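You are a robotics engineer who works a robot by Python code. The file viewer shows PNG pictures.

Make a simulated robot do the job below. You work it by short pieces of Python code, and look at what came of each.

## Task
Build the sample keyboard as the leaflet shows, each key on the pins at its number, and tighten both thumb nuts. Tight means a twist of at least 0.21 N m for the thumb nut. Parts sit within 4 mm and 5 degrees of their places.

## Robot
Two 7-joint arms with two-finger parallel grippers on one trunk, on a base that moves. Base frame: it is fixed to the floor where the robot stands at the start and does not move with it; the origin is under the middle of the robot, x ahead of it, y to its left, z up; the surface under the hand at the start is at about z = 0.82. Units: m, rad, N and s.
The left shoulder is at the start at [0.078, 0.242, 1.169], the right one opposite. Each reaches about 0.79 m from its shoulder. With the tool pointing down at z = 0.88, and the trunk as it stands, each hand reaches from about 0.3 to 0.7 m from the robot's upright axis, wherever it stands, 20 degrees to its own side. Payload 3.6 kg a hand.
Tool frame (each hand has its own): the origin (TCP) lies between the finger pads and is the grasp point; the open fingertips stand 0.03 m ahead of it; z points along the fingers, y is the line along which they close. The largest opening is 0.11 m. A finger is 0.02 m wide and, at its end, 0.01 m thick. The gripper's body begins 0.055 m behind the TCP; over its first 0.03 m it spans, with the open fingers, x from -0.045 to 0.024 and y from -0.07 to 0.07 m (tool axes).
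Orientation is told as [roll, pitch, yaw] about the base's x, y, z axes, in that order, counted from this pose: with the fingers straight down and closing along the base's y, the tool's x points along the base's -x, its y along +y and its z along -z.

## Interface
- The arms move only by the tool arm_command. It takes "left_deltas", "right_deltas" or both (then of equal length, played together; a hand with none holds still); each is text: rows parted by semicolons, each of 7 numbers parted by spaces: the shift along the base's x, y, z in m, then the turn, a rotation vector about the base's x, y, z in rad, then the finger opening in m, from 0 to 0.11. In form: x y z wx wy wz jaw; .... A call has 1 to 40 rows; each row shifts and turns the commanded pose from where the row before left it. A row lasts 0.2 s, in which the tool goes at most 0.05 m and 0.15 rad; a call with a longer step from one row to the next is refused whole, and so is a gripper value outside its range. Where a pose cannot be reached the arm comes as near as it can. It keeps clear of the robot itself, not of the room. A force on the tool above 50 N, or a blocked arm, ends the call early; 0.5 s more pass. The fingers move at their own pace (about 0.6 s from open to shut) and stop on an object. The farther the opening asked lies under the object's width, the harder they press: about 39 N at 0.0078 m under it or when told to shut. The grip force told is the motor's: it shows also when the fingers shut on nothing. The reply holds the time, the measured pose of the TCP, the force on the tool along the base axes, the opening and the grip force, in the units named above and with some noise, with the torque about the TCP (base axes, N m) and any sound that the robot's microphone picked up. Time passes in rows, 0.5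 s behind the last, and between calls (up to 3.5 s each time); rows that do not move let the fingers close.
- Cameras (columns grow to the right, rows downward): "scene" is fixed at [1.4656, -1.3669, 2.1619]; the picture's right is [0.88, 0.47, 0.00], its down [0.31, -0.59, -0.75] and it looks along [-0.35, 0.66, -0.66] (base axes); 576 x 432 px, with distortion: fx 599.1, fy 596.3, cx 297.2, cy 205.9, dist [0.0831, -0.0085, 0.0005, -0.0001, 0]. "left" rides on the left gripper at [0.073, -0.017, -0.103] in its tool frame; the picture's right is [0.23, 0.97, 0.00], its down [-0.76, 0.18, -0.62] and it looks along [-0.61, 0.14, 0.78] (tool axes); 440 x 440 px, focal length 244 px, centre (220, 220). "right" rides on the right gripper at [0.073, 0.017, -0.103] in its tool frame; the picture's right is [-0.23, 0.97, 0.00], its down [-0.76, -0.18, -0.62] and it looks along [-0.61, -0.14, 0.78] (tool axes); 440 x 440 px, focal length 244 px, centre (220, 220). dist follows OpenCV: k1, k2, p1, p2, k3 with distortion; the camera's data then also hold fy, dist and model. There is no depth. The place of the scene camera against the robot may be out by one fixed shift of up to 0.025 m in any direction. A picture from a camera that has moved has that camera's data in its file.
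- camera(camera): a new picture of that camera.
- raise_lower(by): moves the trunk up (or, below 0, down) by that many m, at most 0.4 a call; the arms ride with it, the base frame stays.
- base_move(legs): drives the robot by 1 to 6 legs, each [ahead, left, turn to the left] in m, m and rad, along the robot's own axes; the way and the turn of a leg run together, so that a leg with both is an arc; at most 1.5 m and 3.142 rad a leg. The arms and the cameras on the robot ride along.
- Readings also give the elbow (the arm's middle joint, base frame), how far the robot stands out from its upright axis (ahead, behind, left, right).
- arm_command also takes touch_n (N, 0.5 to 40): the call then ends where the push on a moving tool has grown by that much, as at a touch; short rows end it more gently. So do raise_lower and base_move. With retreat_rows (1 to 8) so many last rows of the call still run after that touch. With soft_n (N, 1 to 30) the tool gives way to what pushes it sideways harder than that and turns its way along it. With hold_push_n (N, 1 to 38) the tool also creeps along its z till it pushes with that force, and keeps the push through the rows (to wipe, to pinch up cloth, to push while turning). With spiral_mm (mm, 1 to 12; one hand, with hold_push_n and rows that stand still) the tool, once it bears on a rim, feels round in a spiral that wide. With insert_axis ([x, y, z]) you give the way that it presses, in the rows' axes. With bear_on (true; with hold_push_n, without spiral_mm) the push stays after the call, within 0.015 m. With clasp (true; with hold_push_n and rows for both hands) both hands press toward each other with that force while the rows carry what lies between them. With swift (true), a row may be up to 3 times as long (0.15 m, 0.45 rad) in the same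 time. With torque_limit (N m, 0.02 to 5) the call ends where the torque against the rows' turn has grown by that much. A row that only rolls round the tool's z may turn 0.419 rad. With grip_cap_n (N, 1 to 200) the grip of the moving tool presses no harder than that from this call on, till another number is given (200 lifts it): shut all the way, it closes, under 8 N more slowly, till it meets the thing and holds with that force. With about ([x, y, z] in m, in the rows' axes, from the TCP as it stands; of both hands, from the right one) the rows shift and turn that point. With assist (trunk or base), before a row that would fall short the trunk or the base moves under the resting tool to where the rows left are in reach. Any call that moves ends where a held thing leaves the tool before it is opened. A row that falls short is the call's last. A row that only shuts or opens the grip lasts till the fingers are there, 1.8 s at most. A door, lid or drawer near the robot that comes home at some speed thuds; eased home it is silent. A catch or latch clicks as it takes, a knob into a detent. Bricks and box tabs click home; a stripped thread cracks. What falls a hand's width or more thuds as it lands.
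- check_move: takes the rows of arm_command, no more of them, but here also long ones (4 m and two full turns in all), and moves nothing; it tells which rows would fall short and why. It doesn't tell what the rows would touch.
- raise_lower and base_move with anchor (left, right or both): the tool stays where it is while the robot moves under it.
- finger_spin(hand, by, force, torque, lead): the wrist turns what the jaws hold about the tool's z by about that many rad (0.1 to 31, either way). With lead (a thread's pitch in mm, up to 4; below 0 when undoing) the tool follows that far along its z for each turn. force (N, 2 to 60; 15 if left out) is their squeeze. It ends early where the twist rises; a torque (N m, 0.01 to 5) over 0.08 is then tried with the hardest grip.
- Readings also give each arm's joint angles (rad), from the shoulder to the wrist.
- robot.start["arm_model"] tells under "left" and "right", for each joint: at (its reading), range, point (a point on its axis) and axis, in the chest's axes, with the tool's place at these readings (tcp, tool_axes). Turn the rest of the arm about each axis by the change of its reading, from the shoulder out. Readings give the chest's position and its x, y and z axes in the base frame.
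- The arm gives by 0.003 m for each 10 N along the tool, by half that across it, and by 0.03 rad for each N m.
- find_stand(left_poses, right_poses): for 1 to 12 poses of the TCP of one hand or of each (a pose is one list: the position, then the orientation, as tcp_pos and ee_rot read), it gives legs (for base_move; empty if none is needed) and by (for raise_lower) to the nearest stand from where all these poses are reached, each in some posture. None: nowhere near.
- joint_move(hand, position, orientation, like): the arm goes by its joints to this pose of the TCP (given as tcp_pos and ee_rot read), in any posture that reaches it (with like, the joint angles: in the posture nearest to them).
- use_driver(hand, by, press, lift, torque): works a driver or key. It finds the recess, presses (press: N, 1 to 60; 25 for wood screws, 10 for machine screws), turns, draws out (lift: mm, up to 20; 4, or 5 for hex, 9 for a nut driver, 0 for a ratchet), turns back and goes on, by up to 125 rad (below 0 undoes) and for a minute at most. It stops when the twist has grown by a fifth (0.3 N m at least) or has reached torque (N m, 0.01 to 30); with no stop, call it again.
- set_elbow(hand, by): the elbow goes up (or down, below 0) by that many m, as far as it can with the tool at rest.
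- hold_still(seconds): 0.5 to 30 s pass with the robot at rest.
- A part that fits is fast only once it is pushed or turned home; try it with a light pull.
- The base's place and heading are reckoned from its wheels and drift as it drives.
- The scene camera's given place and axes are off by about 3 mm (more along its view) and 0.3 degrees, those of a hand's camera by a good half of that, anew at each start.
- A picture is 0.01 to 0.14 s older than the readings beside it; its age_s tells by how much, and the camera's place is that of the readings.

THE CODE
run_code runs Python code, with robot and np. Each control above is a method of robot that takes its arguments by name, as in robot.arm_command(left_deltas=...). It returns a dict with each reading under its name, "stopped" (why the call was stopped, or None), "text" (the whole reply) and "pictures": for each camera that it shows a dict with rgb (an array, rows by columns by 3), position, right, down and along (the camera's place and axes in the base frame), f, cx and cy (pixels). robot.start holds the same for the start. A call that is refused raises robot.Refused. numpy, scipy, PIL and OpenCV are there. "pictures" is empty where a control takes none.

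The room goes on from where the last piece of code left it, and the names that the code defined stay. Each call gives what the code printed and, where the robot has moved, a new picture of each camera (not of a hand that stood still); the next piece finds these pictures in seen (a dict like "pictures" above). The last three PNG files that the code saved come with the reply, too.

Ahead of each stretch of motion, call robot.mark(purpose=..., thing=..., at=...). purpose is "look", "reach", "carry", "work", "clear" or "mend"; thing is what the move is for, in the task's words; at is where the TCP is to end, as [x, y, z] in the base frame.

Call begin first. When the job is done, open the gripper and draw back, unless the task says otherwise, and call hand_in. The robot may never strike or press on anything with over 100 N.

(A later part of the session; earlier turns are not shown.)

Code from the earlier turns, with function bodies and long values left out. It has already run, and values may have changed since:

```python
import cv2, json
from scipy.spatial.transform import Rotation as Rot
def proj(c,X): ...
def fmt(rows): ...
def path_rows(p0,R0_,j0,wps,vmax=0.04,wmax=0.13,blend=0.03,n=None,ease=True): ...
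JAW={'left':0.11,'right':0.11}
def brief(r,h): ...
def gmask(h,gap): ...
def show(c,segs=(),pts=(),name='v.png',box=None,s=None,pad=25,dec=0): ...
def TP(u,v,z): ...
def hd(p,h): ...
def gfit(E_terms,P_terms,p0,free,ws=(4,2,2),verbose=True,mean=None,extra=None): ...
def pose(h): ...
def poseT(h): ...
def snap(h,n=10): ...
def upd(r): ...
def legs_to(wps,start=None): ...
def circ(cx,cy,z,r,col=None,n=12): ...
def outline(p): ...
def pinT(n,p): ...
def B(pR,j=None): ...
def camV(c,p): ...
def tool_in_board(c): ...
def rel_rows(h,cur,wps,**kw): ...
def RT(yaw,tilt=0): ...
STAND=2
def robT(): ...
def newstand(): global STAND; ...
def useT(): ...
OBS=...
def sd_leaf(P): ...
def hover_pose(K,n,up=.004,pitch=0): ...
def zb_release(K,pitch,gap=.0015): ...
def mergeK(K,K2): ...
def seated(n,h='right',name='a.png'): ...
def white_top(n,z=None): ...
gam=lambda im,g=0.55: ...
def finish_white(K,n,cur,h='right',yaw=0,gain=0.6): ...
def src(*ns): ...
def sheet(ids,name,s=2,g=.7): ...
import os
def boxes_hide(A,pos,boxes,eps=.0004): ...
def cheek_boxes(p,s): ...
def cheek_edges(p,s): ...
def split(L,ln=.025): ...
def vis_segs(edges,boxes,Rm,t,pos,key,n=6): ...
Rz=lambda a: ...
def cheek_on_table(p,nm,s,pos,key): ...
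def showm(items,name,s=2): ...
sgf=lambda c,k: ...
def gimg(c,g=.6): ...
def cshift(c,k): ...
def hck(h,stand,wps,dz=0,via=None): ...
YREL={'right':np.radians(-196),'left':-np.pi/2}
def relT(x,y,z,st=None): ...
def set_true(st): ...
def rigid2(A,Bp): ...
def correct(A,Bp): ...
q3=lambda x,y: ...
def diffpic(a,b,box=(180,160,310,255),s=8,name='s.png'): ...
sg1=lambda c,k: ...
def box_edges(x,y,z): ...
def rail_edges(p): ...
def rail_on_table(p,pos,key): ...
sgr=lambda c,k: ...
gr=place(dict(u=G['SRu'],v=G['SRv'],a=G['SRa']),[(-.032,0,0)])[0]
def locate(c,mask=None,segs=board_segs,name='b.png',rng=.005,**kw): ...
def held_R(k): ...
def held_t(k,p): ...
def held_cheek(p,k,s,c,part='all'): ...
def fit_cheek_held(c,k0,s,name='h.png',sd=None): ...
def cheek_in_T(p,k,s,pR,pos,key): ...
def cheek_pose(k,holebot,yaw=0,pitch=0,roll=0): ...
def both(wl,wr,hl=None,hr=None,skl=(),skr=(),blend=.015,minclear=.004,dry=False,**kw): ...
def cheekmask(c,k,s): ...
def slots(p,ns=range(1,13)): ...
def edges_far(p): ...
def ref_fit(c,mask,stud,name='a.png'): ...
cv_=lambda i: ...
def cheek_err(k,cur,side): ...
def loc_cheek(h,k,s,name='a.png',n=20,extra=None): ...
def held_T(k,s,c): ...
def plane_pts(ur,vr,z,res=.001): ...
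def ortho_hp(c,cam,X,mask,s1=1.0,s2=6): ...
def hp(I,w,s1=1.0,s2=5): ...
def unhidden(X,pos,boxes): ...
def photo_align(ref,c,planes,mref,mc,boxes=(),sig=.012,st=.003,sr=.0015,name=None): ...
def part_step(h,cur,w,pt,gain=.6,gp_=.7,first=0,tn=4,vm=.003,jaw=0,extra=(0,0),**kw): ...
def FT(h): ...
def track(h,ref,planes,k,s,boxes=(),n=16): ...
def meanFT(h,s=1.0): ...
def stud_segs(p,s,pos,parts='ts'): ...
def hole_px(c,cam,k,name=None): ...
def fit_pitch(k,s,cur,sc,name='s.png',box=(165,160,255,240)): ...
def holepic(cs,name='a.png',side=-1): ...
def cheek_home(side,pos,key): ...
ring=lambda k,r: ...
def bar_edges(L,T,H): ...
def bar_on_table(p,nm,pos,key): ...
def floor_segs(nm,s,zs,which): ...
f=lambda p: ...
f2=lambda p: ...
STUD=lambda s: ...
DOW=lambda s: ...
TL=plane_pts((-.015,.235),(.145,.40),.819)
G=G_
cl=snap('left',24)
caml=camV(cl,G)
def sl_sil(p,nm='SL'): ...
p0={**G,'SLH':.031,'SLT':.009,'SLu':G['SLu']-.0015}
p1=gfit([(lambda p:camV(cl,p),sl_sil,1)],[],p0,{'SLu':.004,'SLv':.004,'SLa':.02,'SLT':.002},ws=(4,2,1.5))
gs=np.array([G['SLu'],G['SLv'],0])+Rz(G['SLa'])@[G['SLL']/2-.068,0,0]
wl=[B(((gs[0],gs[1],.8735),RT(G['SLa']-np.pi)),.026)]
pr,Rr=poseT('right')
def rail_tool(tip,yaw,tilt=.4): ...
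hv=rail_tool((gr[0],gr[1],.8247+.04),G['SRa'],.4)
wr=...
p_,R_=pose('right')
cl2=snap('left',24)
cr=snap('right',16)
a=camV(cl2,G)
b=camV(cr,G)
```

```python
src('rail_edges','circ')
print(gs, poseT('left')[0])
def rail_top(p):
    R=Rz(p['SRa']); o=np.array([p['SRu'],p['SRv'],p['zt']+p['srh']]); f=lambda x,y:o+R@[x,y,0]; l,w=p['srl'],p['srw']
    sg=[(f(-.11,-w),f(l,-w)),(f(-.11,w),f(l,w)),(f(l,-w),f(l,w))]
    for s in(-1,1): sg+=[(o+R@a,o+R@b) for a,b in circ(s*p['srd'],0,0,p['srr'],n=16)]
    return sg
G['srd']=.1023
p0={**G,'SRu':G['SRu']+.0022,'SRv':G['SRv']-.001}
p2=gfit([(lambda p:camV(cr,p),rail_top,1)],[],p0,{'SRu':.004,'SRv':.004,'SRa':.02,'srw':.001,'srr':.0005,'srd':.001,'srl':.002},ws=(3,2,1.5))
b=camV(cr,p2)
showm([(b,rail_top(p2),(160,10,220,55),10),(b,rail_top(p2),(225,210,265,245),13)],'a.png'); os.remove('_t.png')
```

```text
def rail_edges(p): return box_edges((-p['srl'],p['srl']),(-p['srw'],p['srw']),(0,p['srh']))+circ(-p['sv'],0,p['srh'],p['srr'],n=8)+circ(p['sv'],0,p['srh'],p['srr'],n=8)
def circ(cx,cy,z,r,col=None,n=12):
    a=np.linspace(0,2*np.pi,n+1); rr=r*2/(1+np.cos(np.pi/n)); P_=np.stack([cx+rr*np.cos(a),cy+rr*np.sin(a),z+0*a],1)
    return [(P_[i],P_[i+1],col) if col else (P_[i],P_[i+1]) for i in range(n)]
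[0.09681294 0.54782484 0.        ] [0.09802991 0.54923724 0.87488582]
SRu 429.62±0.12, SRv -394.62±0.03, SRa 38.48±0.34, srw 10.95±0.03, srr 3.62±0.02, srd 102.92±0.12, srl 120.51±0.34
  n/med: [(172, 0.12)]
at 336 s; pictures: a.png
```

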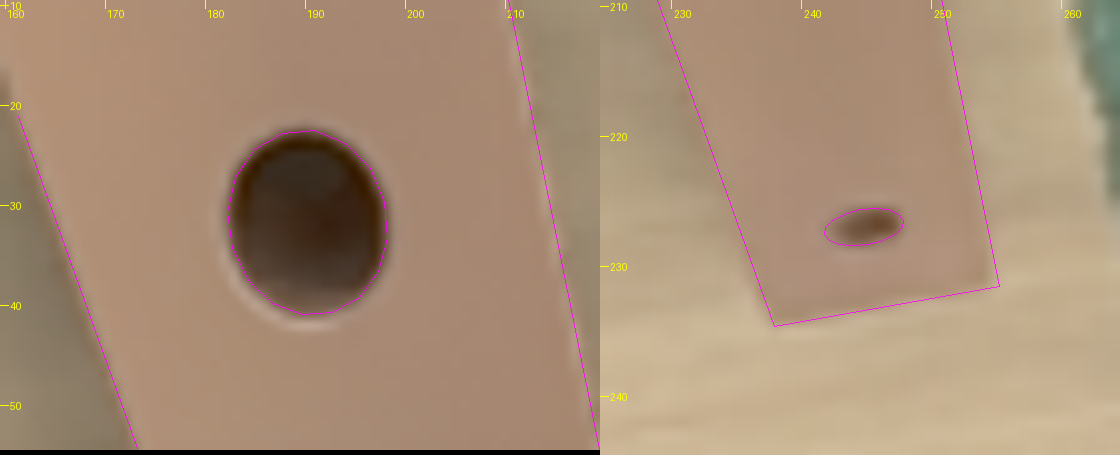

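```python
for k in('SRu','SRv','SRa','srw','srr','srl'): G[k]=p2[k]
G['srl']=.12
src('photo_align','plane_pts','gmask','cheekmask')
print(type(TL),[np.shape(x) for x in TL] if isinstance(TL,(list,tuple)) else TL.shape)
```

```text
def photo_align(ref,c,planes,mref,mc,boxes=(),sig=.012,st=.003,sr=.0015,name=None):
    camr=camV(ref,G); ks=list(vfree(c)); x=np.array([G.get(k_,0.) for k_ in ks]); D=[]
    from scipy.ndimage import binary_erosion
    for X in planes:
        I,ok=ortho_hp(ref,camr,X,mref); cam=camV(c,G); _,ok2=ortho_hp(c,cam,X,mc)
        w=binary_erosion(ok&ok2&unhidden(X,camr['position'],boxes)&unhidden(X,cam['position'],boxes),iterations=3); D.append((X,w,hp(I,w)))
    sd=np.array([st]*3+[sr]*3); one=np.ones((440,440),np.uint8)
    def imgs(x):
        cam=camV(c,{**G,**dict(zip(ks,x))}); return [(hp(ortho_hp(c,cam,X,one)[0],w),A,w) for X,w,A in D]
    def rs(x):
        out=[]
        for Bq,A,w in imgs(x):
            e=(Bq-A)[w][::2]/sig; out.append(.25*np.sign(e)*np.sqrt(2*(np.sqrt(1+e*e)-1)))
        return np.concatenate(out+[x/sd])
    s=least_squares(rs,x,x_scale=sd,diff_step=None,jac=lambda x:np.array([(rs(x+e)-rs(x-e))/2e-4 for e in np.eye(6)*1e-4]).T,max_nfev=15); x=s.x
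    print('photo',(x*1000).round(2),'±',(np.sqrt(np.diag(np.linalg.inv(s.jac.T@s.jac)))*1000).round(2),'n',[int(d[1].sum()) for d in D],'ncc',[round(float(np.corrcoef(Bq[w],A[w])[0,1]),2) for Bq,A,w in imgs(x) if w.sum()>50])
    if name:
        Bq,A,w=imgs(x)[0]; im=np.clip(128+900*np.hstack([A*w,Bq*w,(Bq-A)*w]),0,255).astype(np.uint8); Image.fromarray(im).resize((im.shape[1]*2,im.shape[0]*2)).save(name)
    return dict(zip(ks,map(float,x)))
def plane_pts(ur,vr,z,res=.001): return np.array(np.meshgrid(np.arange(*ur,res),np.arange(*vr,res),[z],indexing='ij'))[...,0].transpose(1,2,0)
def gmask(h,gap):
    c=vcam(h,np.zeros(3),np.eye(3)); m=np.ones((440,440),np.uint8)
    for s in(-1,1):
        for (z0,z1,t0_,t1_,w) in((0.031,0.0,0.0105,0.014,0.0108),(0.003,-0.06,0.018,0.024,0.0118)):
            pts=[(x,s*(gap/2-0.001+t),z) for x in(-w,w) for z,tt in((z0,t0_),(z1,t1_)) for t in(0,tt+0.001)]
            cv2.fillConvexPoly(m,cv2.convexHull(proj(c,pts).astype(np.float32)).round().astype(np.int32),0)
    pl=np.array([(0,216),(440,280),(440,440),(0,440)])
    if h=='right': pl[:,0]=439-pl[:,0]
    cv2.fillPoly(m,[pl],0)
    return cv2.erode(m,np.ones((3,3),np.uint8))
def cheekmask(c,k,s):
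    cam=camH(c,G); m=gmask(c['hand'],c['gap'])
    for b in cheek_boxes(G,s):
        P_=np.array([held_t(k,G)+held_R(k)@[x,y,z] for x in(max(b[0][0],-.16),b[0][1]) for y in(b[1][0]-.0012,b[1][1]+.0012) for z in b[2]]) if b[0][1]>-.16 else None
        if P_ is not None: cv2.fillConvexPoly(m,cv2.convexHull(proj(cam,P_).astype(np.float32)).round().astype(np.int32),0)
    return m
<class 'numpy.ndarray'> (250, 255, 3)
at 336 s; pictures: none, as the robot has not moved
```

```python
def boxmask(c,cam,R,o,bx,m=None,pad=.002):
    m=gmask(c['hand'],c['gap']) if m is None else m
    P_=np.array([o+R@[x,y,z] for x in(bx[0][0]-pad,bx[0][1]+pad) for y in(bx[1][0]-pad,bx[1][1]+pad) for z in(bx[2][0],bx[2][1]+pad)])
    cv2.fillConvexPoly(m,cv2.convexHull(proj(cam,P_).astype(np.float32)).round().astype(np.int32),0); return m
slb=((-.096,.096),(-.0045,.0045),(0,.032))
ms=[boxmask(c_,camV(c_,G),Rz(G['SLa']),np.array([G['SLu'],G['SLv'],G['zt']]),slb,pad=.004) for c_ in(cl,cl2)]
PL=plane_pts((-.01,.235),(.42,.66),G['zt'])
G.update(photo_align(cl,cl2,[PL],ms[0],ms[1],name='b.png'))
p3=gfit([(lambda p:camV(cl,p),sl_sil,1),(lambda p:camV(cl2,p),sl_sil,1)],[],G,{'SLu':.004,'SLv':.004,'SLa':.02,'SLT':.002,'SLH':.004},ws=(3,2,1.5))
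a1=camV(cl,p3);a2=camV(cl2,p3)
showm([(a1,sl_sil(p3),(220,30,260,70),14),(a2,sl_sil(p3),(228,30,268,70),14)],'a.png'); os.remove('_t.png'); print(tool_in_board(cl2)[0])
```

```text
photo [-0.72 -1.46 -0.14 -0.36 -0.42 -0.62] ± [0.24 0.23 0.15 1.28 1.2  0.78] n [27116] ncc [0.97]
SLu 87.17±0.08, SLv 522.53±0.06, SLa 1212.00±0.54, SLT 8.71±0.06, SLH 32.49±0.86
  n/med: [(93, 0.22), (96, 0.28)]
[0.09730411 0.54773928 0.87476265]
at 336 s; pictures: b.png, a.png
```

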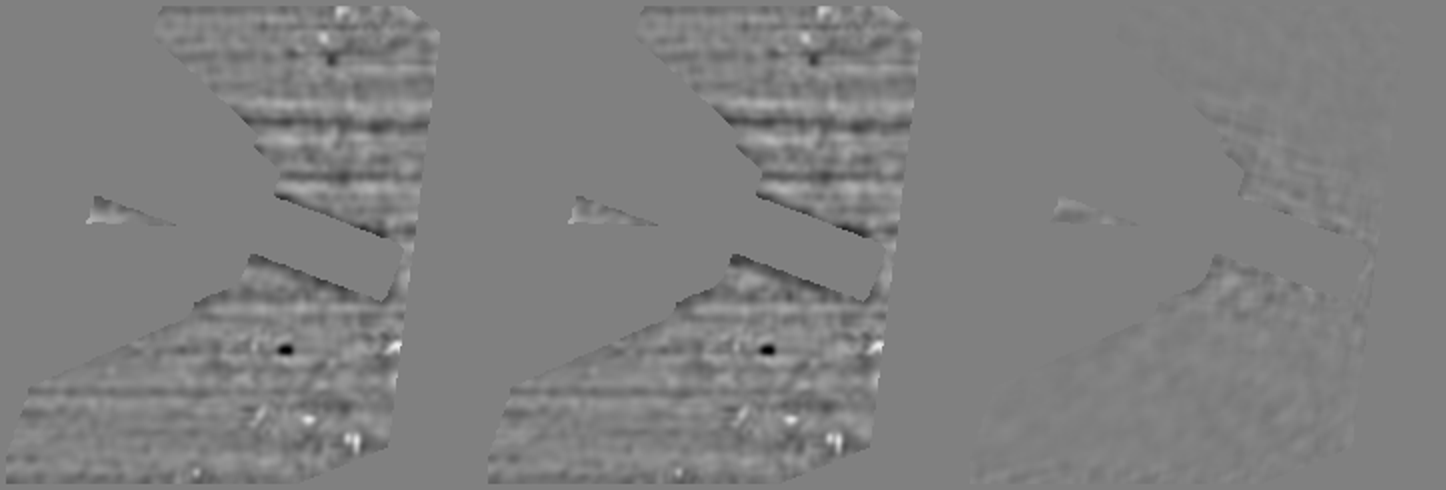

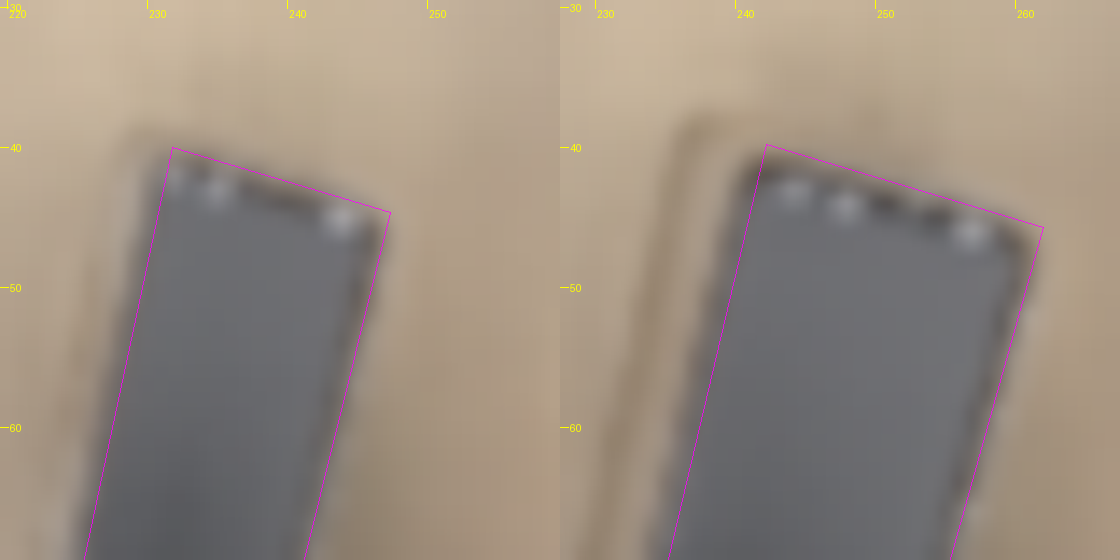

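```python
for k in('SLu','SLv','SLa'): G[k]=p3[k]
G['SLH']=.032; G['SLT']=.009
nrm=np.array([np.sin(G['SLa']),-np.cos(G['SLa']),0])
curl=tool_in_board(cl2); curr=tool_in_board(cr)
wl_=(curl[0]-.0008*nrm+[0,0,-.0015],RT(G['SLa']-np.pi))
gr=np.array([G['SRu'],G['SRv'],0])+Rz(G['SRa'])@[-.1028+.072,0,0]
wr_=rail_tool((gr[0],gr[1],.8252),G['SRa'],.4)
a=rel_rows('left',curl,[(*wl_,.02)],n=4); b=rel_rows('right',curr,[(wr_[0]+[0,0,.014],wr_[1],.038)],n=2,ease=False)
b+=[[0,0,-.009,0,0,0,.038],[0,0,-.005,0,0,0,.038]]
print(np.round(a,4),np.round(b,4))
print(robot.check_move(left_deltas=fmt(a),right_deltas=fmt(b))['text'])
robot.mark(purpose='reach',thing='stop rail and key slip',at=TP(*wr_[0]).tolist())
r=upd(robot.arm_command(left_deltas=fmt(a),right_deltas=fmt(b),touch_n=8)); JAW['left']=.02; JAW['right']=.038; brief(r,'left'); brief(r,'right')
cl3=snap('left',24); cr2=snap('right',16)
G.update(photo_align(cl,cl3,[PL],ms[0],boxmask(cl3,camV(cl3,G),Rz(G['SLa']),np.array([G['SLu'],G['SLv'],G['zt']]),slb,pad=.004)))
a=camV(cl3,G); b=camV(cr2,G)
showm([(a,sl_sil(G),(120,0,320,280),3),(b,rail_top(G),(120,0,320,280),3)],'a.png'); os.remove('_t.png')
print(tool_in_board(cl3)[0],wl_[0],poseT('right')[0],wr_[0])
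```

```text
[[-0.0001  0.0001 -0.0002  0.0007 -0.0002 -0.0006  0.025 ]
 [-0.0002  0.0002 -0.0005  0.0014 -0.0003 -0.0012  0.023 ]
 [-0.0002  0.0002 -0.0005  0.0014 -0.0003 -0.0012  0.021 ]
 [-0.0001  0.0001 -0.0002  0.0007 -0.0002 -0.0006  0.02  ]] [[ 0.0032  0.0009 -0.0134 -0.0032  0.0002  0.0005  0.0395]
 [ 0.0032  0.0009 -0.0134 -0.0032  0.0002  0.0005  0.038 ]
 [ 0.      0.     -0.009   0.      0.      0.      0.038 ]
 [ 0.      0.     -0.005   0.      0.      0.      0.038 ]]
every row is in reach
left t 338.6 pos [0.6513, 0.4446, 0.8744] rot [-0.003, 0.005, -2.284] F [0.0, 0.2, -1.0] T [-0.01, 0.02, 0.01] gap 0.0201 grip 0.2 stopped: None
    left joints allow a turn about the tool's z of: [1.222, -4.712] | right joints allow a turn about the tool's z of: [6.283, -0.349] | stops so far: 1, the hardest at 63 N
right t 338.6 pos [0.6047, -0.5406, 0.8517] rot [-0.002, -0.402, -0.305] F [-0.8, 0.9, 1.7] T [0.03, -0.03, 0.01] gap 0.0379 grip 0.4 stopped: None
    left joints allow a turn about the tool's z of: [1.222, -4.712] | right joints allow a turn about the tool's z of: [6.283, -0.349] | stops so far: 1, the hardest at 63 N
view 137
view 138
photo [-0.08 -1.29 -1.38 -0.55 -0.64 -0.75] ± [0.24 0.23 0.15 1.28 1.21 0.78] n [27343] ncc [0.97]
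[0.09670661 0.54735035 0.87296569] [0.09655505 0.5480202  0.87326265] [ 0.38690897 -0.39543101  0.85294373] [ 0.38716975 -0.39625275  0.85283183]
at 339 s; pictures: scene, right, left, a.png
```

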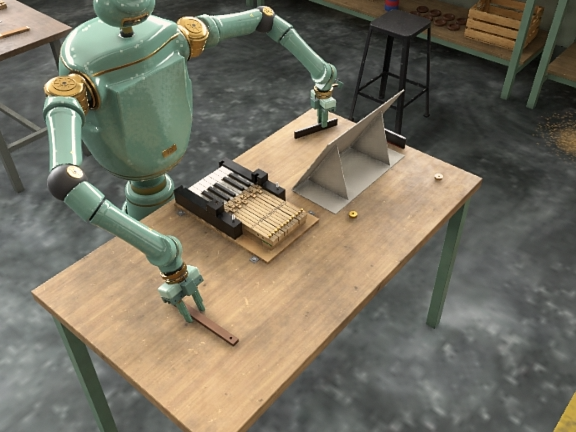

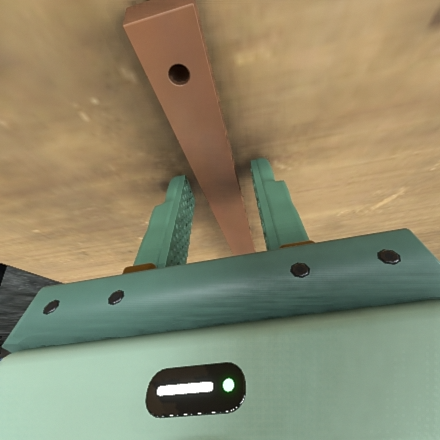

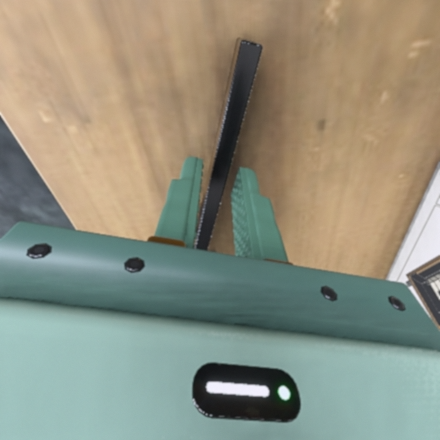

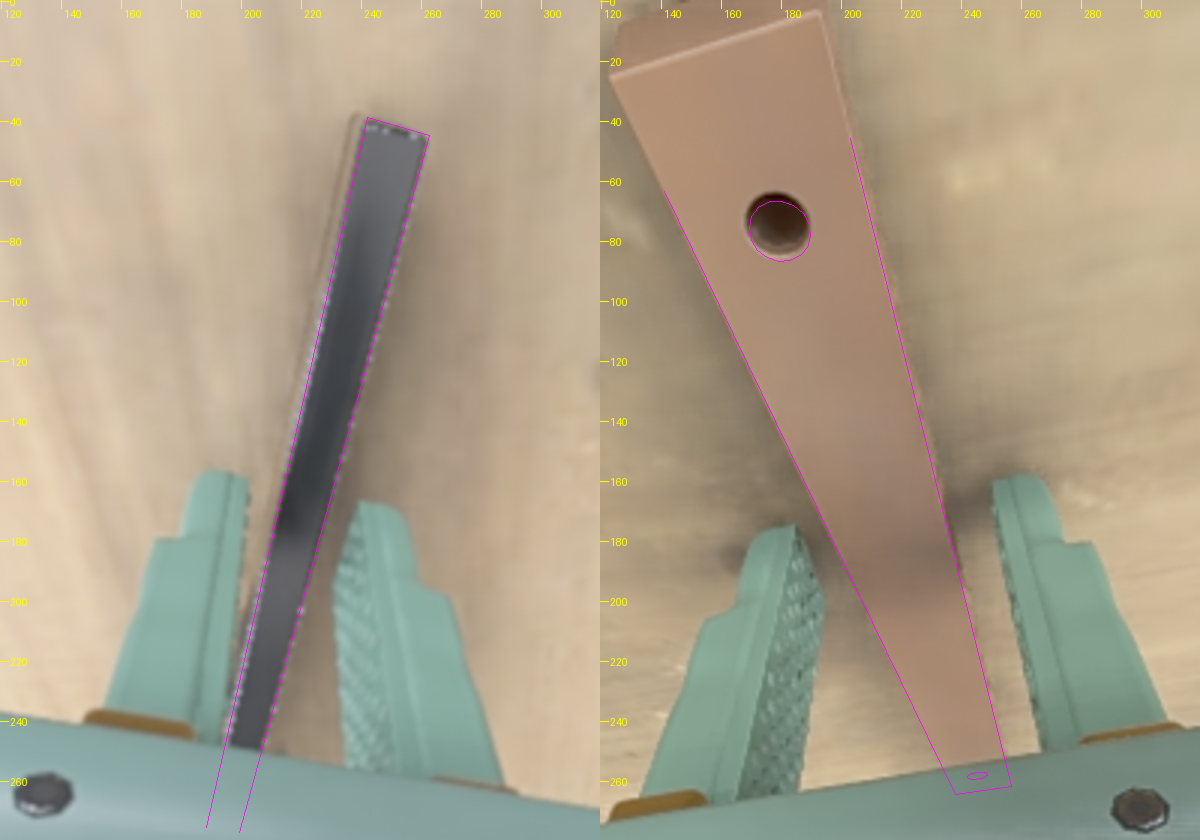

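```python
z=[0,0,0,0,0,0,0]
r=upd(robot.arm_command(left_deltas=fmt([z]),right_deltas=fmt([z]))); JAW['left']=0; JAW['right']=0; brief(r,'left'); brief(r,'right')
cl4=snap('left',24); cr3=snap('right',16)
G.update(photo_align(cl,cl4,[PL],ms[0],boxmask(cl4,camV(cl4,G),Rz(G['SLa']),np.array([G['SLu'],G['SLv'],G['zt']]),slb,pad=.004)))
a=camV(cl4,G); b=camV(cr3,G)
showm([(a,sl_sil(G),(120,0,320,280),3),(b,rail_top(G),(120,0,320,280),3)],'a.png'); os.remove('_t.png'); FT('left'); FT('right')
```

```text
left t 339.2 pos [0.6516, 0.4447, 0.8743] rot [-0.003, 0.005, -2.282] F [0.2, 0.7, 1.1] T [0.01, 0.01, 0.03] gap 0.0089 grip 39.0 stopped: None
    left joints allow a turn about the tool's z of: [1.222, -4.712] | right joints allow a turn about the tool's z of: [6.283, -0.349] | stops so far: 1, the hardest at 63 N
right t 339.2 pos [0.6048, -0.5404, 0.8516] rot [0.001, -0.398, -0.305] F [-0.9, 1.6, 1.4] T [0.01, 0.03, -0.02] gap 0.0207 grip 38.8 stopped: None
    left joints allow a turn about the tool's z of: [1.222, -4.712] | right joints allow a turn about the tool's z of: [6.283, -0.349] | stops so far: 1, the hardest at 63 N
view 139
view 140
photo [-0.16 -1.33 -1.31 -0.58 -0.83 -0.88] ± [0.24 0.23 0.15 1.28 1.21 0.78] n [27761] ncc [0.98]
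force [-0.   0.7  1.1] torque [0.01 0.01 0.03]
force [-1.4  1.2  1.4] torque [-0.    0.03 -0.02]
at 339 s; pictures: scene, right, left, a.png
```

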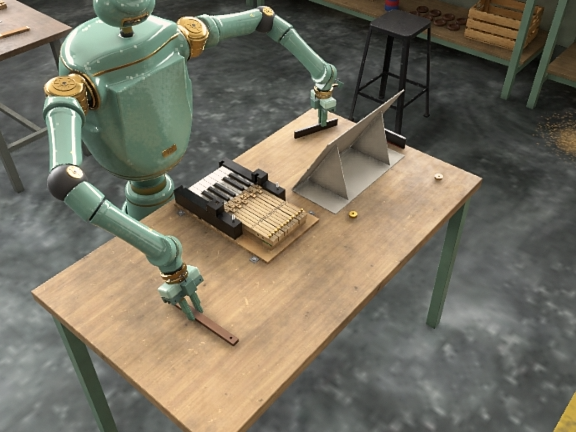

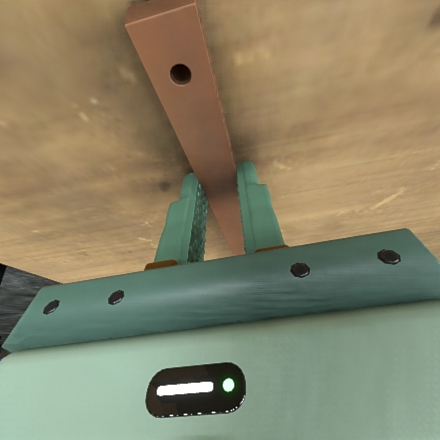

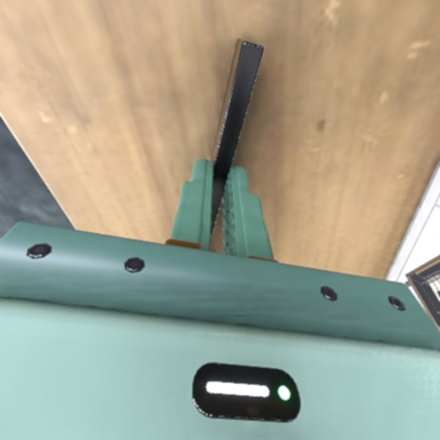

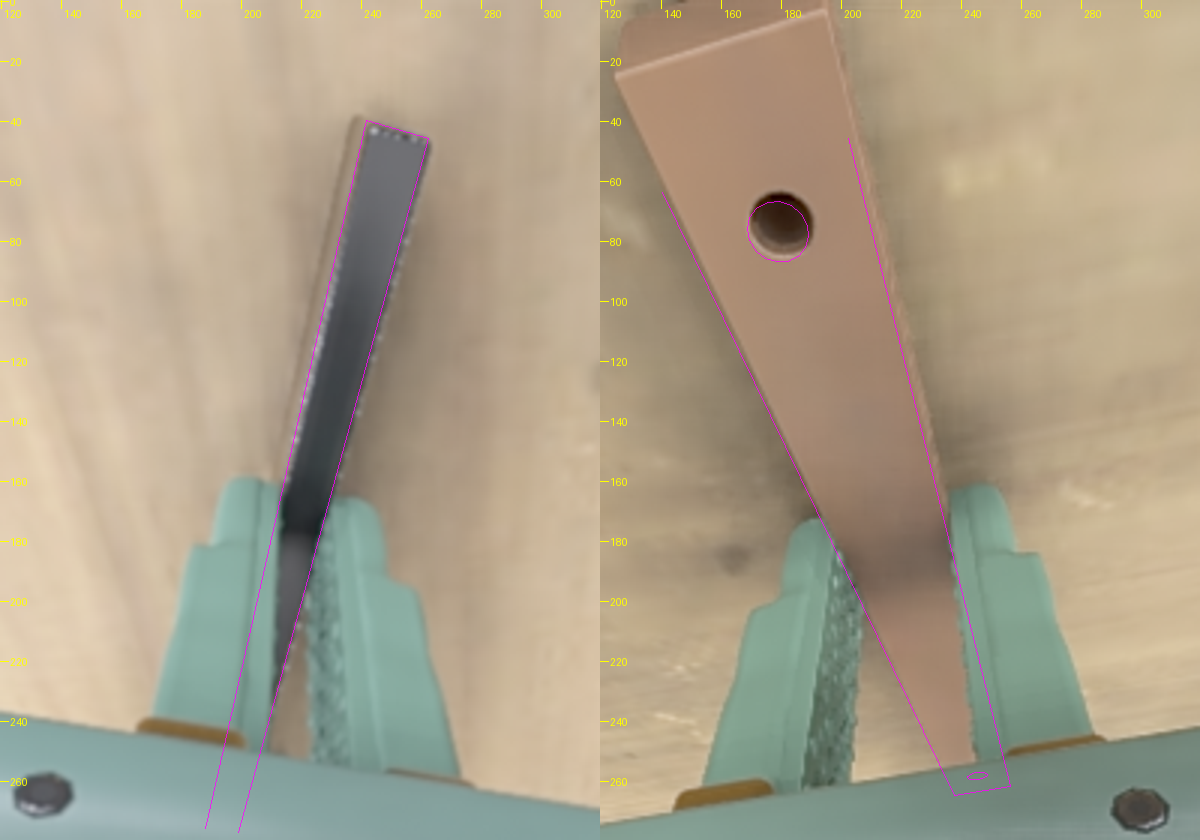

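```python
rlb=((-.121,.121),(-.011,.011),(0,.013))
def rmask(c): return boxmask(c,camV(c,G),Rz(G['SRa']),np.array([G['SRu'],G['SRv'],G['zt']]),rlb,pad=.006)
PR=plane_pts((.29,.56),(-.56,-.24),G['zt'],.0012)
for c_ in(cr2,cr3): G.update(photo_align(cr,c_,[PR],rmask(cr),rmask(c_)))
def rail_top2(p,far=True):
    sg=rail_top(p); R=Rz(p['SRa']); o=np.array([p['SRu'],p['SRv'],p['zt']+p['srh']])
    return sg if far else sg[:2]+sg[3:19]
p4=gfit([(lambda p:camV(cr,p),rail_top,1),(lambda p:camV(cr2,p),lambda p:rail_top2(p,False),1)],[],{**G,'srd':.1025},{'SRu':.004,'SRv':.004,'SRa':.02,'srw':.001,'srr':.0005,'srd':.001,'srl':.002,'srh':.002},ws=(3,2,1.5))
p5=gfit([(lambda p:camV(cr3,p),lambda p:rail_top2(p,False),1)],[],p4,{'SRu':.004,'SRv':.004,'SRa':.02},ws=(3,2,1.5))
b=camV(cr3,p5)
showm([(b,rail_top(p5),(150,50,210,100),10),(b,rail_top(p5),(180,150,270,260),5)],'a.png'); os.remove('_t.png')
print(tool_in_board(cr3)[0],poseT('right')[0])
```

```text
photo [ 1.04 -0.29 -1.24  0.33  0.28 -1.51] ± [0.13 0.24 0.2  0.52 0.92 0.84] n [19391] ncc [0.97]
photo [ 1.13 -0.42 -1.21  0.8   0.05 -1.28] ± [0.13 0.22 0.19 0.5  0.9  0.81] n [20926] ncc [0.98]
SRu 429.48±0.27, SRv -394.58±0.03, SRa 38.95±0.26, srw 11.00±0.03, srr 3.63±0.02, srd 102.85±0.19, srl 120.51±0.38, srh 12.10±0.19
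  n/med: [(171, 0.12), (120, 0.18)]
SRu 429.67±0.03, SRv -394.07±0.05, SRa 37.40±0.54
  n/med: [(73, 0.13)]
[ 0.38804562 -0.39569824  0.85163996] [ 0.38693011 -0.39519391  0.85286109]
at 339 s; pictures: a.png
```

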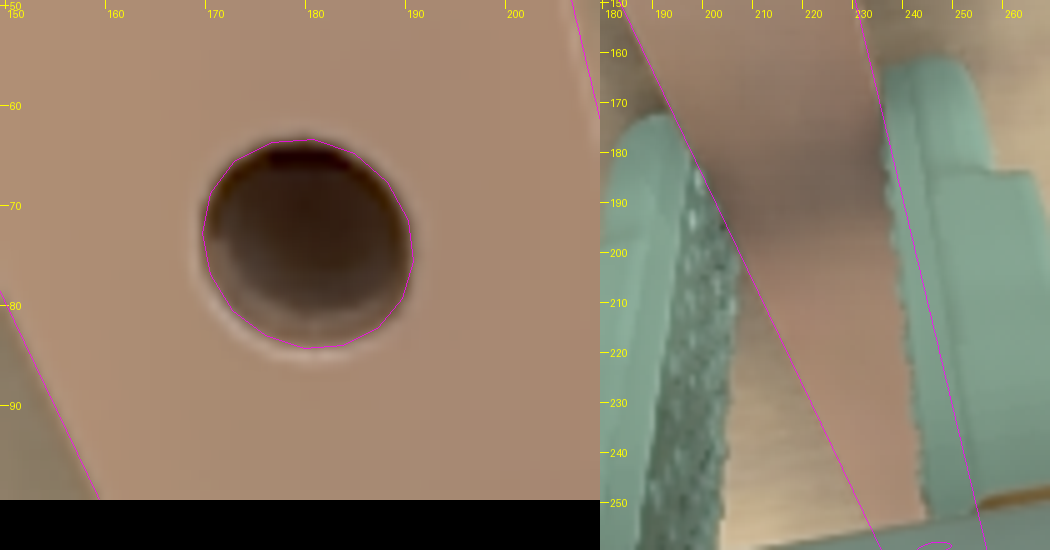

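```python
t_,R_=tool_in_board(cr3); Rr_=Rz(p5['SRa']); nh=np.array([p5['SRu'],p5['SRv'],G['zt']])+Rr_@[-p5['srd'],0,0]
RH=(R_.T@(nh-t_),R_.T@Rr_); print('rail in hand',RH[0],Rot.from_matrix(RT(0,.4)@RH[1]).as_euler('xyz'))
for k in('SRu','SRv','SRa','srw','srr','srl','srh'): G[k]=p5[k]
p6=gfit([(lambda p:camV(cl4,p),lambda p:[(a+(b-a)*.42,b) for a,b in sl_sil(p)[:2]]+sl_sil(p)[2:],1)],[],G,{'SLu':.003,'SLv':.003,'SLa':.006,'SLT':.001},ws=(3,2,1.5))
t_,R_=tool_in_board(cl4); SH=(R_.T@(np.array([p6['SLu'],p6['SLv'],G['zt']])-t_),R_.T@Rz(p6['SLa'])); print('slip in hand',SH[0],Rot.from_matrix(RT(np.pi)@SH[1]).as_euler('xyz'))
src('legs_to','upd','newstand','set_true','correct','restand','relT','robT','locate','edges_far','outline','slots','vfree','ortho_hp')
print(OBS['fall'],YREL)
```

```text
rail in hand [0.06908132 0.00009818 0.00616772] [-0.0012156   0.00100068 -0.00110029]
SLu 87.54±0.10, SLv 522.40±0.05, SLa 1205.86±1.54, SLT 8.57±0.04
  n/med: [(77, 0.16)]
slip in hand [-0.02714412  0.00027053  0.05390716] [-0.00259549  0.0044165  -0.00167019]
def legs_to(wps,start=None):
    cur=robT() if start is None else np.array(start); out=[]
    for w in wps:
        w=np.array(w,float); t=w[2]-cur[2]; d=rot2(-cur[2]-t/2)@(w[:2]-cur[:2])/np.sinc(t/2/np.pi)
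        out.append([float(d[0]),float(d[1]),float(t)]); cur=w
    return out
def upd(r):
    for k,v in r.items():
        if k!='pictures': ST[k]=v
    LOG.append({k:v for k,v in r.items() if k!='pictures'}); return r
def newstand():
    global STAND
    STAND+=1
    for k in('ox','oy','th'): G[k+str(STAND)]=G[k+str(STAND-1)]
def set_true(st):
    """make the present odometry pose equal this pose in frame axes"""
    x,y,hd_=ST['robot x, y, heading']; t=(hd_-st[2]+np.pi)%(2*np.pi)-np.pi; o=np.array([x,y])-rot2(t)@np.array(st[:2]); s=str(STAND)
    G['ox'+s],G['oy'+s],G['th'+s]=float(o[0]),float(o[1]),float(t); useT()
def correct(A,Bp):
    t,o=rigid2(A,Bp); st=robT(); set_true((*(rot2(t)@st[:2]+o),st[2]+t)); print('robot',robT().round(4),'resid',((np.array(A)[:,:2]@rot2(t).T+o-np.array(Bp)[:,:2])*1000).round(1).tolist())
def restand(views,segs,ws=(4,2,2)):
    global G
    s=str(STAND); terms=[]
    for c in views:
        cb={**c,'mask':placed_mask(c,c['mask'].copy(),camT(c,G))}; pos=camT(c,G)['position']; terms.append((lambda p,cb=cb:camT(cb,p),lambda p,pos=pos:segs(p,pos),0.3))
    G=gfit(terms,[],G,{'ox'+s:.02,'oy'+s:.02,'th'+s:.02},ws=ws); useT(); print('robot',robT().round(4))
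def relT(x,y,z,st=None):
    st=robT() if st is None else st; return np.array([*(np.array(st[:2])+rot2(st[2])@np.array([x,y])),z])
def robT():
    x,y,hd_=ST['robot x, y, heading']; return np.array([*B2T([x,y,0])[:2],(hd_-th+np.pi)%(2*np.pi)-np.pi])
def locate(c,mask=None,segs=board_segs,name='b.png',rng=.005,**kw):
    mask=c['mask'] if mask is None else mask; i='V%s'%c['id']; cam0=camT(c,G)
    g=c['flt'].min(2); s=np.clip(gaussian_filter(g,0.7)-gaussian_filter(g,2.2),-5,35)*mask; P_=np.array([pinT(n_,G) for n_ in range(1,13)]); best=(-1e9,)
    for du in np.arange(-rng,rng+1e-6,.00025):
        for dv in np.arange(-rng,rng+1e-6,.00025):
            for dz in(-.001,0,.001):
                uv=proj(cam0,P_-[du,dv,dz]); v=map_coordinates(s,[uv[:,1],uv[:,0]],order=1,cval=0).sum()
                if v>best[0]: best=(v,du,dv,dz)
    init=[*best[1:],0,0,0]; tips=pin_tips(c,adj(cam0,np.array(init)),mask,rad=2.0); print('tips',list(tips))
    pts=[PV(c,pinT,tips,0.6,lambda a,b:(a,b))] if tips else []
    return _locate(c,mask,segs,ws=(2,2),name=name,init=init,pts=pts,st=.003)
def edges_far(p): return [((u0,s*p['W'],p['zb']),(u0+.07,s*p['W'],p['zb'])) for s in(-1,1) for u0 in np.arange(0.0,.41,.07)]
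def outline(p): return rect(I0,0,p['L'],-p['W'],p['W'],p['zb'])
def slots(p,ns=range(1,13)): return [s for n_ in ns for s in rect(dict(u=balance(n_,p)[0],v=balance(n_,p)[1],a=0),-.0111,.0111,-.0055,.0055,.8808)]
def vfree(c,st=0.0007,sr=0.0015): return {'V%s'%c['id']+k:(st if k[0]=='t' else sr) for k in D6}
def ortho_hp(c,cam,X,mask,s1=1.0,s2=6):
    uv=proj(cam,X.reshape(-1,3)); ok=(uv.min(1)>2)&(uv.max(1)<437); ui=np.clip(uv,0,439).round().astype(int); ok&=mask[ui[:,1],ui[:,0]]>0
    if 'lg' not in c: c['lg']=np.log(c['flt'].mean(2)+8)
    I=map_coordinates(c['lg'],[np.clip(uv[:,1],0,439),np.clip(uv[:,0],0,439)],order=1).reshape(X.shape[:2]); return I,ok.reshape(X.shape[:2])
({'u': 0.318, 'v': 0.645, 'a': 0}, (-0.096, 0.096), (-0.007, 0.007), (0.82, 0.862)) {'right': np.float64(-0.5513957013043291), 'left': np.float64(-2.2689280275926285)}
at 339 s; pictures: none, as the robot has not moved
```

```python
YREL['left']=-1.98; YREL['right']=-.02
for st in[(-.27,.2,0),(-.26,.16,0),(-.28,.16,0),(-.25,.2,0),(-.29,.2,0)]:
    print(st)
    print(' slip',hck('left',st,[((.015,.0275,.96),-np.pi/2,0),((.015,.0275,.905),-np.pi/2,0)]))
    print(' fall',hck('left',st,[((.24,.645,.95),0,.0),((.24,.645,.87),0,.0)]),'|',hck('left',st,[((.26,.645,.95),0,.3),((.26,.645,.87),0,.3)]))
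    print(' fplace',hck('left',st,[((.182,.03,.98),-np.pi/2,0),((.182,.03,.92),-np.pi/2,0)]),'|',hck('left',st,[((.182,-.03,.98),np.pi/2,0),((.182,-.03,.92),np.pi/2,0)]))
    print(' rail',hck('right',st,[((.15,-.28,.99),-.8,.4),((.2608,.042,.97),-np.pi/2,.4),((.2608,.042,.917),-np.pi/2,.4)]))
```

```text
(-0.27, 0.2, 0)
 slip ok
 fall ok | ok
 fplace 8 rows: row 8 (row 8: joint 2 at its end (1 is at the shoulder); short by 0.022 m and 0.017 rad; the last pose is in reach with the trunk moved by -0.1 m; wit | 13 rows: row 12, 13 (row 12: joint 2 at its end (1 is at the shoulder); short by 0.041 m and 0.297 rad; no clear posture reaches the last pose from here; it do
 rail ok
(-0.26, 0.16, 0)
 slip ok
 fall ok | ok
 fplace ok | 13 rows: row 12, 13 (row 12: joint 2, 7 at its end (1 is at the shoulder); short by 0.009 m and 0.07 rad; the last pose is in reach with the trunk moved by -0.
 rail ok
(-0.28, 0.16, 0)
 slip ok
 fall ok | ok
 fplace ok | 13 rows: row 12, 13 (row 12: joint 2, 7 at its end (1 is at the shoulder); short by 0.009 m and 0.087 rad; no clear posture reaches the last pose from here; it
 rail ok
(-0.25, 0.2, 0)
 slip ok
 fall ok | ok
 fplace 8 rows: row 8 (row 8: joint 2 at its end (1 is at the shoulder); short by 0.01 m and 0.0 rad; the last pose is in reach with the trunk moved by -0.1 m; with a | 13 rows: row 12, 13 (row 12: joint 2, 7 at its end (1 is at the shoulder); short by 0.033 m and 0.227 rad; no clear posture reaches the last pose from here; it
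 rail ok
(-0.29, 0.2, 0)
 slip ok
 fall ok | ok
 fplace 8 rows: row 8 (row 8: joint 2 at its end (1 is at the shoulder); short by 0.037 m and 0.017 rad; the last pose is in reach with the trunk moved by -0.15 m; wi | 13 rows: row 12, 13 (row 12: joint 2 at its end (1 is at the shoulder); short by 0.049 m and 0.349 rad; no clear posture reaches the last pose from here; it do
 rail ok
at 339 s; pictures: scene
```

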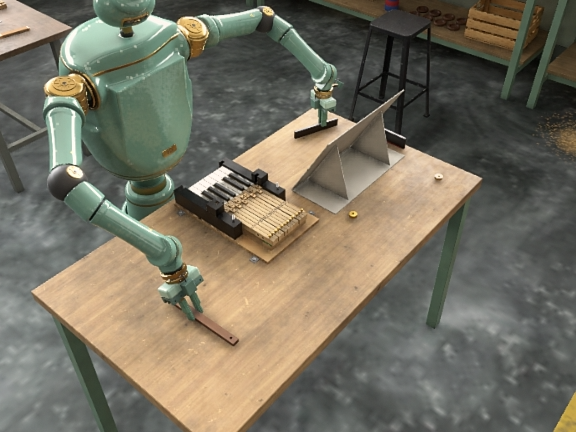

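```python
for st in[(-.25,.12,0),(-.24,.09,0),(-.23,.06,0),(-.25,.12,.1),(-.24,.09,.1),(-.22,.03,0.05),(-.22,-.068,.055)]:
    print(st)
    print(' slip',hck('left',st,[((.015,.0275,.96),-np.pi/2,0),((.015,.0275,.905),-np.pi/2,0)]))
    print(' fall',hck('left',st,[((.24,.645,.95),0,.0),((.24,.645,.87),0,.0)]),'|',hck('left',st,[((.26,.645,.95),0,.3),((.26,.645,.87),0,.3)]))
    print(' fplace',hck('left',st,[((.182,.03,.98),-np.pi/2,0),((.182,.03,.92),-np.pi/2,0)]),'|',hck('left',st,[((.182,-.03,.98),np.pi/2,0),((.182,-.03,.92),np.pi/2,0)]),'|',hck('left',st,[((.182,-.04,.98),np.pi/2,0.3),((.182,-.04,.92),np.pi/2,0.3)]))
```

```text
(-0.25, 0.12, 0)
 slip ok
 fall ok | ok
 fplace ok | 13 rows: row 13 (row 13: joint 2, 7 at its end (1 is at the shoulder); short by 0.046 m and 0.122 rad; another posture of the arm reaches the last pose; with a | 13 rows: row 12, 13 (row 12: joint 2, 7 at its end (1 is at the shoulder); short by 0.029 m and 0.244 rad; no clear posture reaches the last pose from here; it
(-0.24, 0.09, 0)
 slip ok
 fall ok | ok
 fplace ok | 13 rows: row 13 (row 13: joint 2, 7 at its end (1 is at the shoulder); short by 0.023 m and 0.07 rad; another posture of the arm reaches the last pose; with as | 13 rows: row 12, 13 (row 12: joint 2, 7 at its end (1 is at the shoulder); short by 0.021 m and 0.175 rad; the last pose is in reach with the trunk moved by -0
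(-0.23, 0.06, 0)
 slip ok
 fall ok | ok
 fplace ok | 13 rows: row 13 (row 13: joint 2, 7 at its end (1 is at the shoulder); short by 0.006 m and 0.017 rad; another posture of the arm reaches the last pose; with a | 13 rows: row 12, 13 (row 12: joint 2, 7 at its end (1 is at the shoulder); short by 0.013 m and 0.122 rad; another posture of the arm reaches the last pose; wi
(-0.25, 0.12, 0.1)
 slip ok
 fall ok | ok
 fplace ok | 13 rows: row 12, 13 (row 12: joint 2, 7 at its end (1 is at the shoulder); short by 0.006 m and 0.035 rad; the last pose is in reach with the trunk moved by -0 | 13 rows: row 12, 13 (row 12: joint 2, 7 at its end (1 is at the shoulder); short by 0.044 m and 0.332 rad; no clear posture reaches the last pose from here; it
(-0.24, 0.09, 0.1)
 slip ok
 fall ok | ok
 fplace ok | 13 rows: row 13 (row 13: joint 2, 7 at its end (1 is at the shoulder); short by 0.051 m and 0.14 rad; another posture of the arm reaches the last pose; with as | 13 rows: row 12, 13 (row 12: joint 2, 7 at its end (1 is at the shoulder); short by 0.032 m and 0.244 rad; no clear posture reaches the last pose from here; it
(-0.22, 0.03, 0.05)
 slip 7 rows: row 7 (row 7: the arm would meet the robot's body; short by 0.006 m and 0.0 rad; the last pose is in reach with the trunk moved by 0.05 m; with assist
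 fall ok | ok
 fplace ok | ok | 13 rows: row 12, 13 (row 12: joint 2, 7 at its end (1 is at the shoulder); short by 0.011 m and 0.105 rad; another posture of the arm reaches the last pose; wi
(-0.22, -0.068, 0.055)
 slip ok
 fall 9 rows: row 8, 9 (row 8: the arm is stretched; short by 0.011 m and 0.035 rad; the last pose is in reach with the trunk moved by -0.15 m; with assist the robo | 9 rows: row 9 (row 9: the arm is stretched; short by 0.069 m and 0.105 rad; the last pose is in reach with the trunk moved by -0.2 m; with assist the robot lo
 fplace ok | ok | 13 rows: row 13 (row 13: joint 2, 3, 7 at its end (1 is at the shoulder); short by 0.034 m and 0.105 rad; another posture of the arm reaches the last pose; wit
at 339 s; pictures: scene
```

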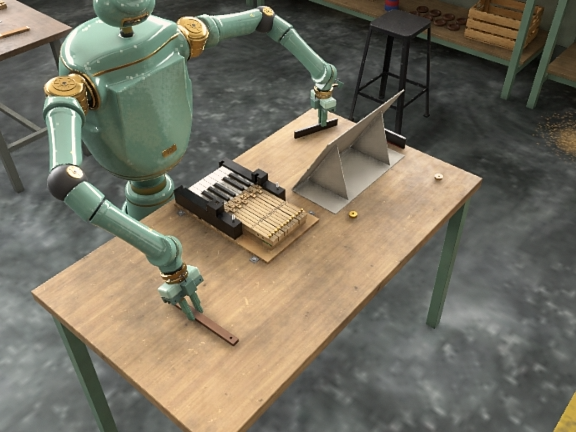

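```python
for st in[(-.245,.06,0),(-.245,.05,0.05),(-.255,.07,0.03),(-.235,.04,0.0)]:
    print(st)
    print(' slip',hck('left',st,[((.015,.0275,.96),-np.pi/2,0),((.015,.0275,.90),-np.pi/2,0)]))
    print(' fall',hck('left',st,[((.25,.645,.95),0,.0),((.25,.645,.87),0,.0)]),'|',hck('left',st,[((.275,.645,.95),0,.3),((.275,.645,.87),0,.3)]))
    print(' fplace',hck('left',st,[((.182,.04,.98),-np.pi/2,.3),((.182,.04,.92),-np.pi/2,.3)]),'|',hck('left',st,[((.182,-.06,.98),np.pi/2,0),((.182,-.06,.92),np.pi/2,0)]))
    print(' rail',hck('right',st,[((.15,-.32,.99),-.8,.4),((.2608,.042,.97),-np.pi/2,.4),((.2608,.042,.917),-np.pi/2,.4)]))
```

```text
(-0.245, 0.06, 0)
 slip ok
 fall ok | ok
 fplace ok | 13 rows: row 13 (row 13: joint 2, 7 at its end (1 is at the shoulder); short by 0.023 m and 0.07 rad; another posture of the arm reaches the last pose; with as
 rail ok
(-0.245, 0.05, 0.05)
 slip ok
 fall ok | ok
 fplace ok | 13 rows: row 13 (row 13: joint 2, 7 at its end (1 is at the shoulder); short by 0.023 m and 0.07 rad; another posture of the arm reaches the last pose; with as
 rail ok
(-0.255, 0.07, 0.03)
 slip ok
 fall ok | ok
 fplace ok | 13 rows: row 13 (row 13: joint 2, 7 at its end (1 is at the shoulder); short by 0.034 m and 0.105 rad; another posture of the arm reaches the last pose; with a
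 rail ok
(-0.235, 0.04, 0.0)
 slip ok
 fall ok | ok
 fplace ok | 13 rows: row 13 (row 13: joint 2, 7 at its end (1 is at the shoulder); short by 0.012 m and 0.035 rad; another posture of the arm reaches the last pose; with a
 rail ok
at 339 s; pictures: scene
```

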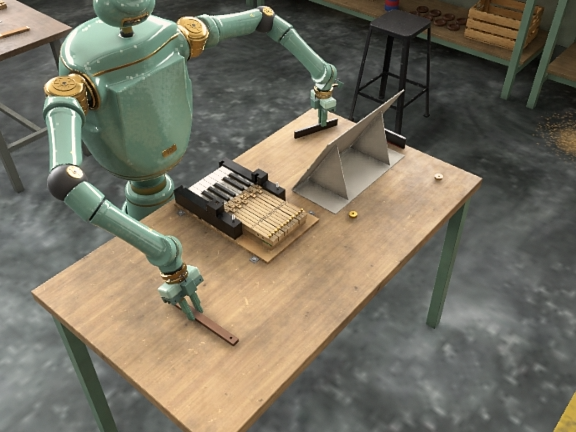

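```python
def hpts(Hd,bx,n=3): return Hd[0]+np.array([[x,y,z] for x in np.linspace(*bx[0],9) for y in bx[1] for z in bx[2]])@Hd[1].T
SLP=hpts(SH,((-.096,.096),(-.005,.005),(0,.032))); RLP=hpts(RH,((-.018,.223),(-.011,.011),(0,.012)))
OBS.pop('slip',None)
pl,Rl=poseT('left'); pr,Rr=poseT('right')
wl=[B((pl+[0,0,.04],Rl),0),B(((.09,.40,.97),RT(-1.8)),0),B(((.08,.25,.997),RT(-1.65)),0),B(((.075,.0,.997),RT(-np.pi/2+.025)),0)]
wr=[B((pr+[0,0,.04],Rr),0),B(((.32,-.42,.97),RT(-.4,.4)),0)]
robot.mark(purpose='carry',thing='key slip',at=TP(.075,0,.997).tolist())
r=both(wl,wr,hl=SLP,hr=RLP)
cl5=snap('left',24); cr4=snap('right',16); FT('left'); FT('right')
```

```text
clear(mm,row): {}
clear(mm,row): {}
17 every row is in reach
left t 343.9 pos [0.4432, -0.0614, 0.9956] rot [-0.001, -0.003, -1.893] F [0.9, -0.7, -0.5] T [0.02, 0.0, -0.01] gap 0.0089 grip 39.7 stopped: None
    left joints allow a turn about the tool's z of: [4.189, -2.269] | right joints allow a turn about the tool's z of: [5.585, -1.047] | stops so far: 1, the hardest at 63 N
right t 343.9 pos [0.5328, -0.5416, 0.9698] rot [-0.005, -0.399, -0.742] F [-0.2, -1.1, -1.6] T [-0.01, 0.0, 0.02] gap 0.0207 grip 39.0 stopped: None
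    left joints allow a turn about the tool's z of: [4.189, -2.269] | right joints allow a turn about the tool's z of: [5.585, -1.047] | stops so far: 1, the hardest at 63 N
elbow [0.11 0.29 1.21] arm axis to leaflet 0.312 q [1.517, 0.386, -1.695, 2.224, 1.925, -1.826, 0.822]
elbow [ 0.04 -0.55  1.27] arm axis to leaflet 0.597 q [1.813, 1.035, -2.138, 1.749, -2.328, 1.182, -2.105]
view 141
view 142
force [ 1.1 -0.4 -0.5] torque [ 0.02  0.01 -0.01]
force [ 0.2 -1.1 -1.6] torque [-0.01 -0.    0.02]
at 344 s; pictures: scene, right, left
```

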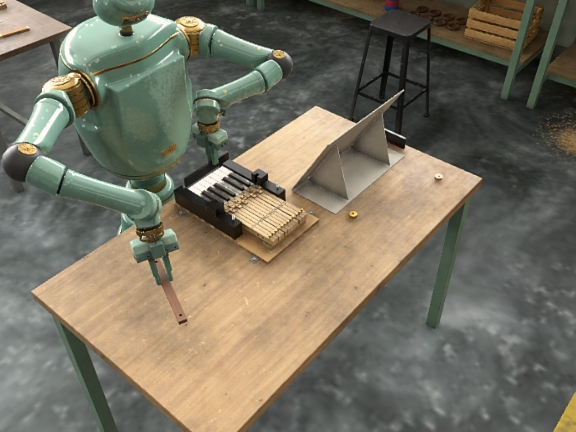

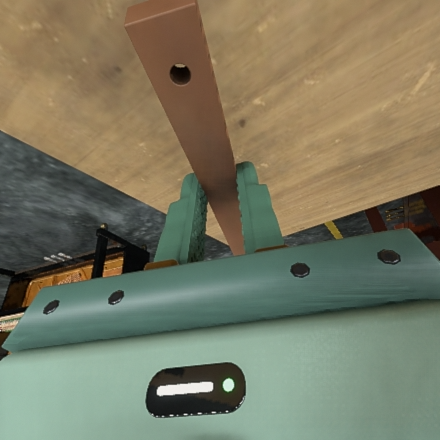

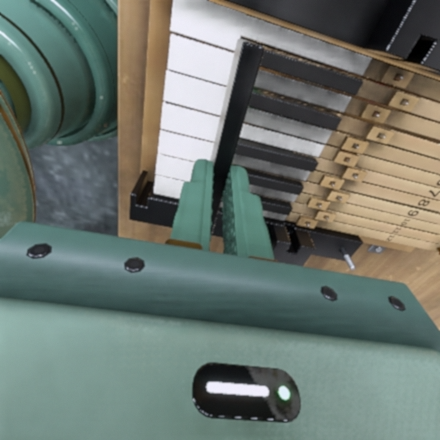

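```python
tg=(-.25,.065,.03); lg=legs_to([tg]); print(lg)
robot.mark(purpose='carry',thing='key slip',at=TP(.045,.125,.997).tolist())
r=upd(robot.base_move(legs=lg)); print(r['stopped'],r['text'][:300]); newstand(); useT(); print(robT(),STAND)
cl6=snap('left',24); cr5=snap('right',12); print(poseT('left')[0],poseT('right')[0])
def home_segs(p,pos,key): return cheek_home(1,pos,key)+cheek_home(-1,pos,key)
a=camV(cl6,G); show({**a,'rgb':gam(a['flt'],.6)},home_segs(G,a['position'],'v%d'%cl6['id'])+outline(G),[pinT(i,G) for i in range(1,13)],name='a.png',box=(0,0,440,280),s=3)
```

```text
[[-0.024052518180574595, 0.13382082442151452, -0.025844922165536383]]
None time_s: 345.2
left_tcp_pos: [0.4598, 0.0673, 0.9957]
left_ee_rot: [0.001, -0.007, -1.924]
left_wrist_force: [0.3, 0.8, 0.0]
left_torque: [0.0, -0.01, -0.02]
left_finger_gap: 0.0089
left_finger_force: 38.8
left_joint angles: [1.515, 0.384, -1.696, 2.224, 1.923, -1.824, 0.822]
left_elbow: [0.5968, 0.3
[-0.25037243  0.06879955  0.02084492] 9
view 143
view 144
[0.04330376 0.12743954 0.99509767] [ 0.27829495 -0.29978309  0.97126804]
at 345 s; pictures: scene, right, left, a.png
```

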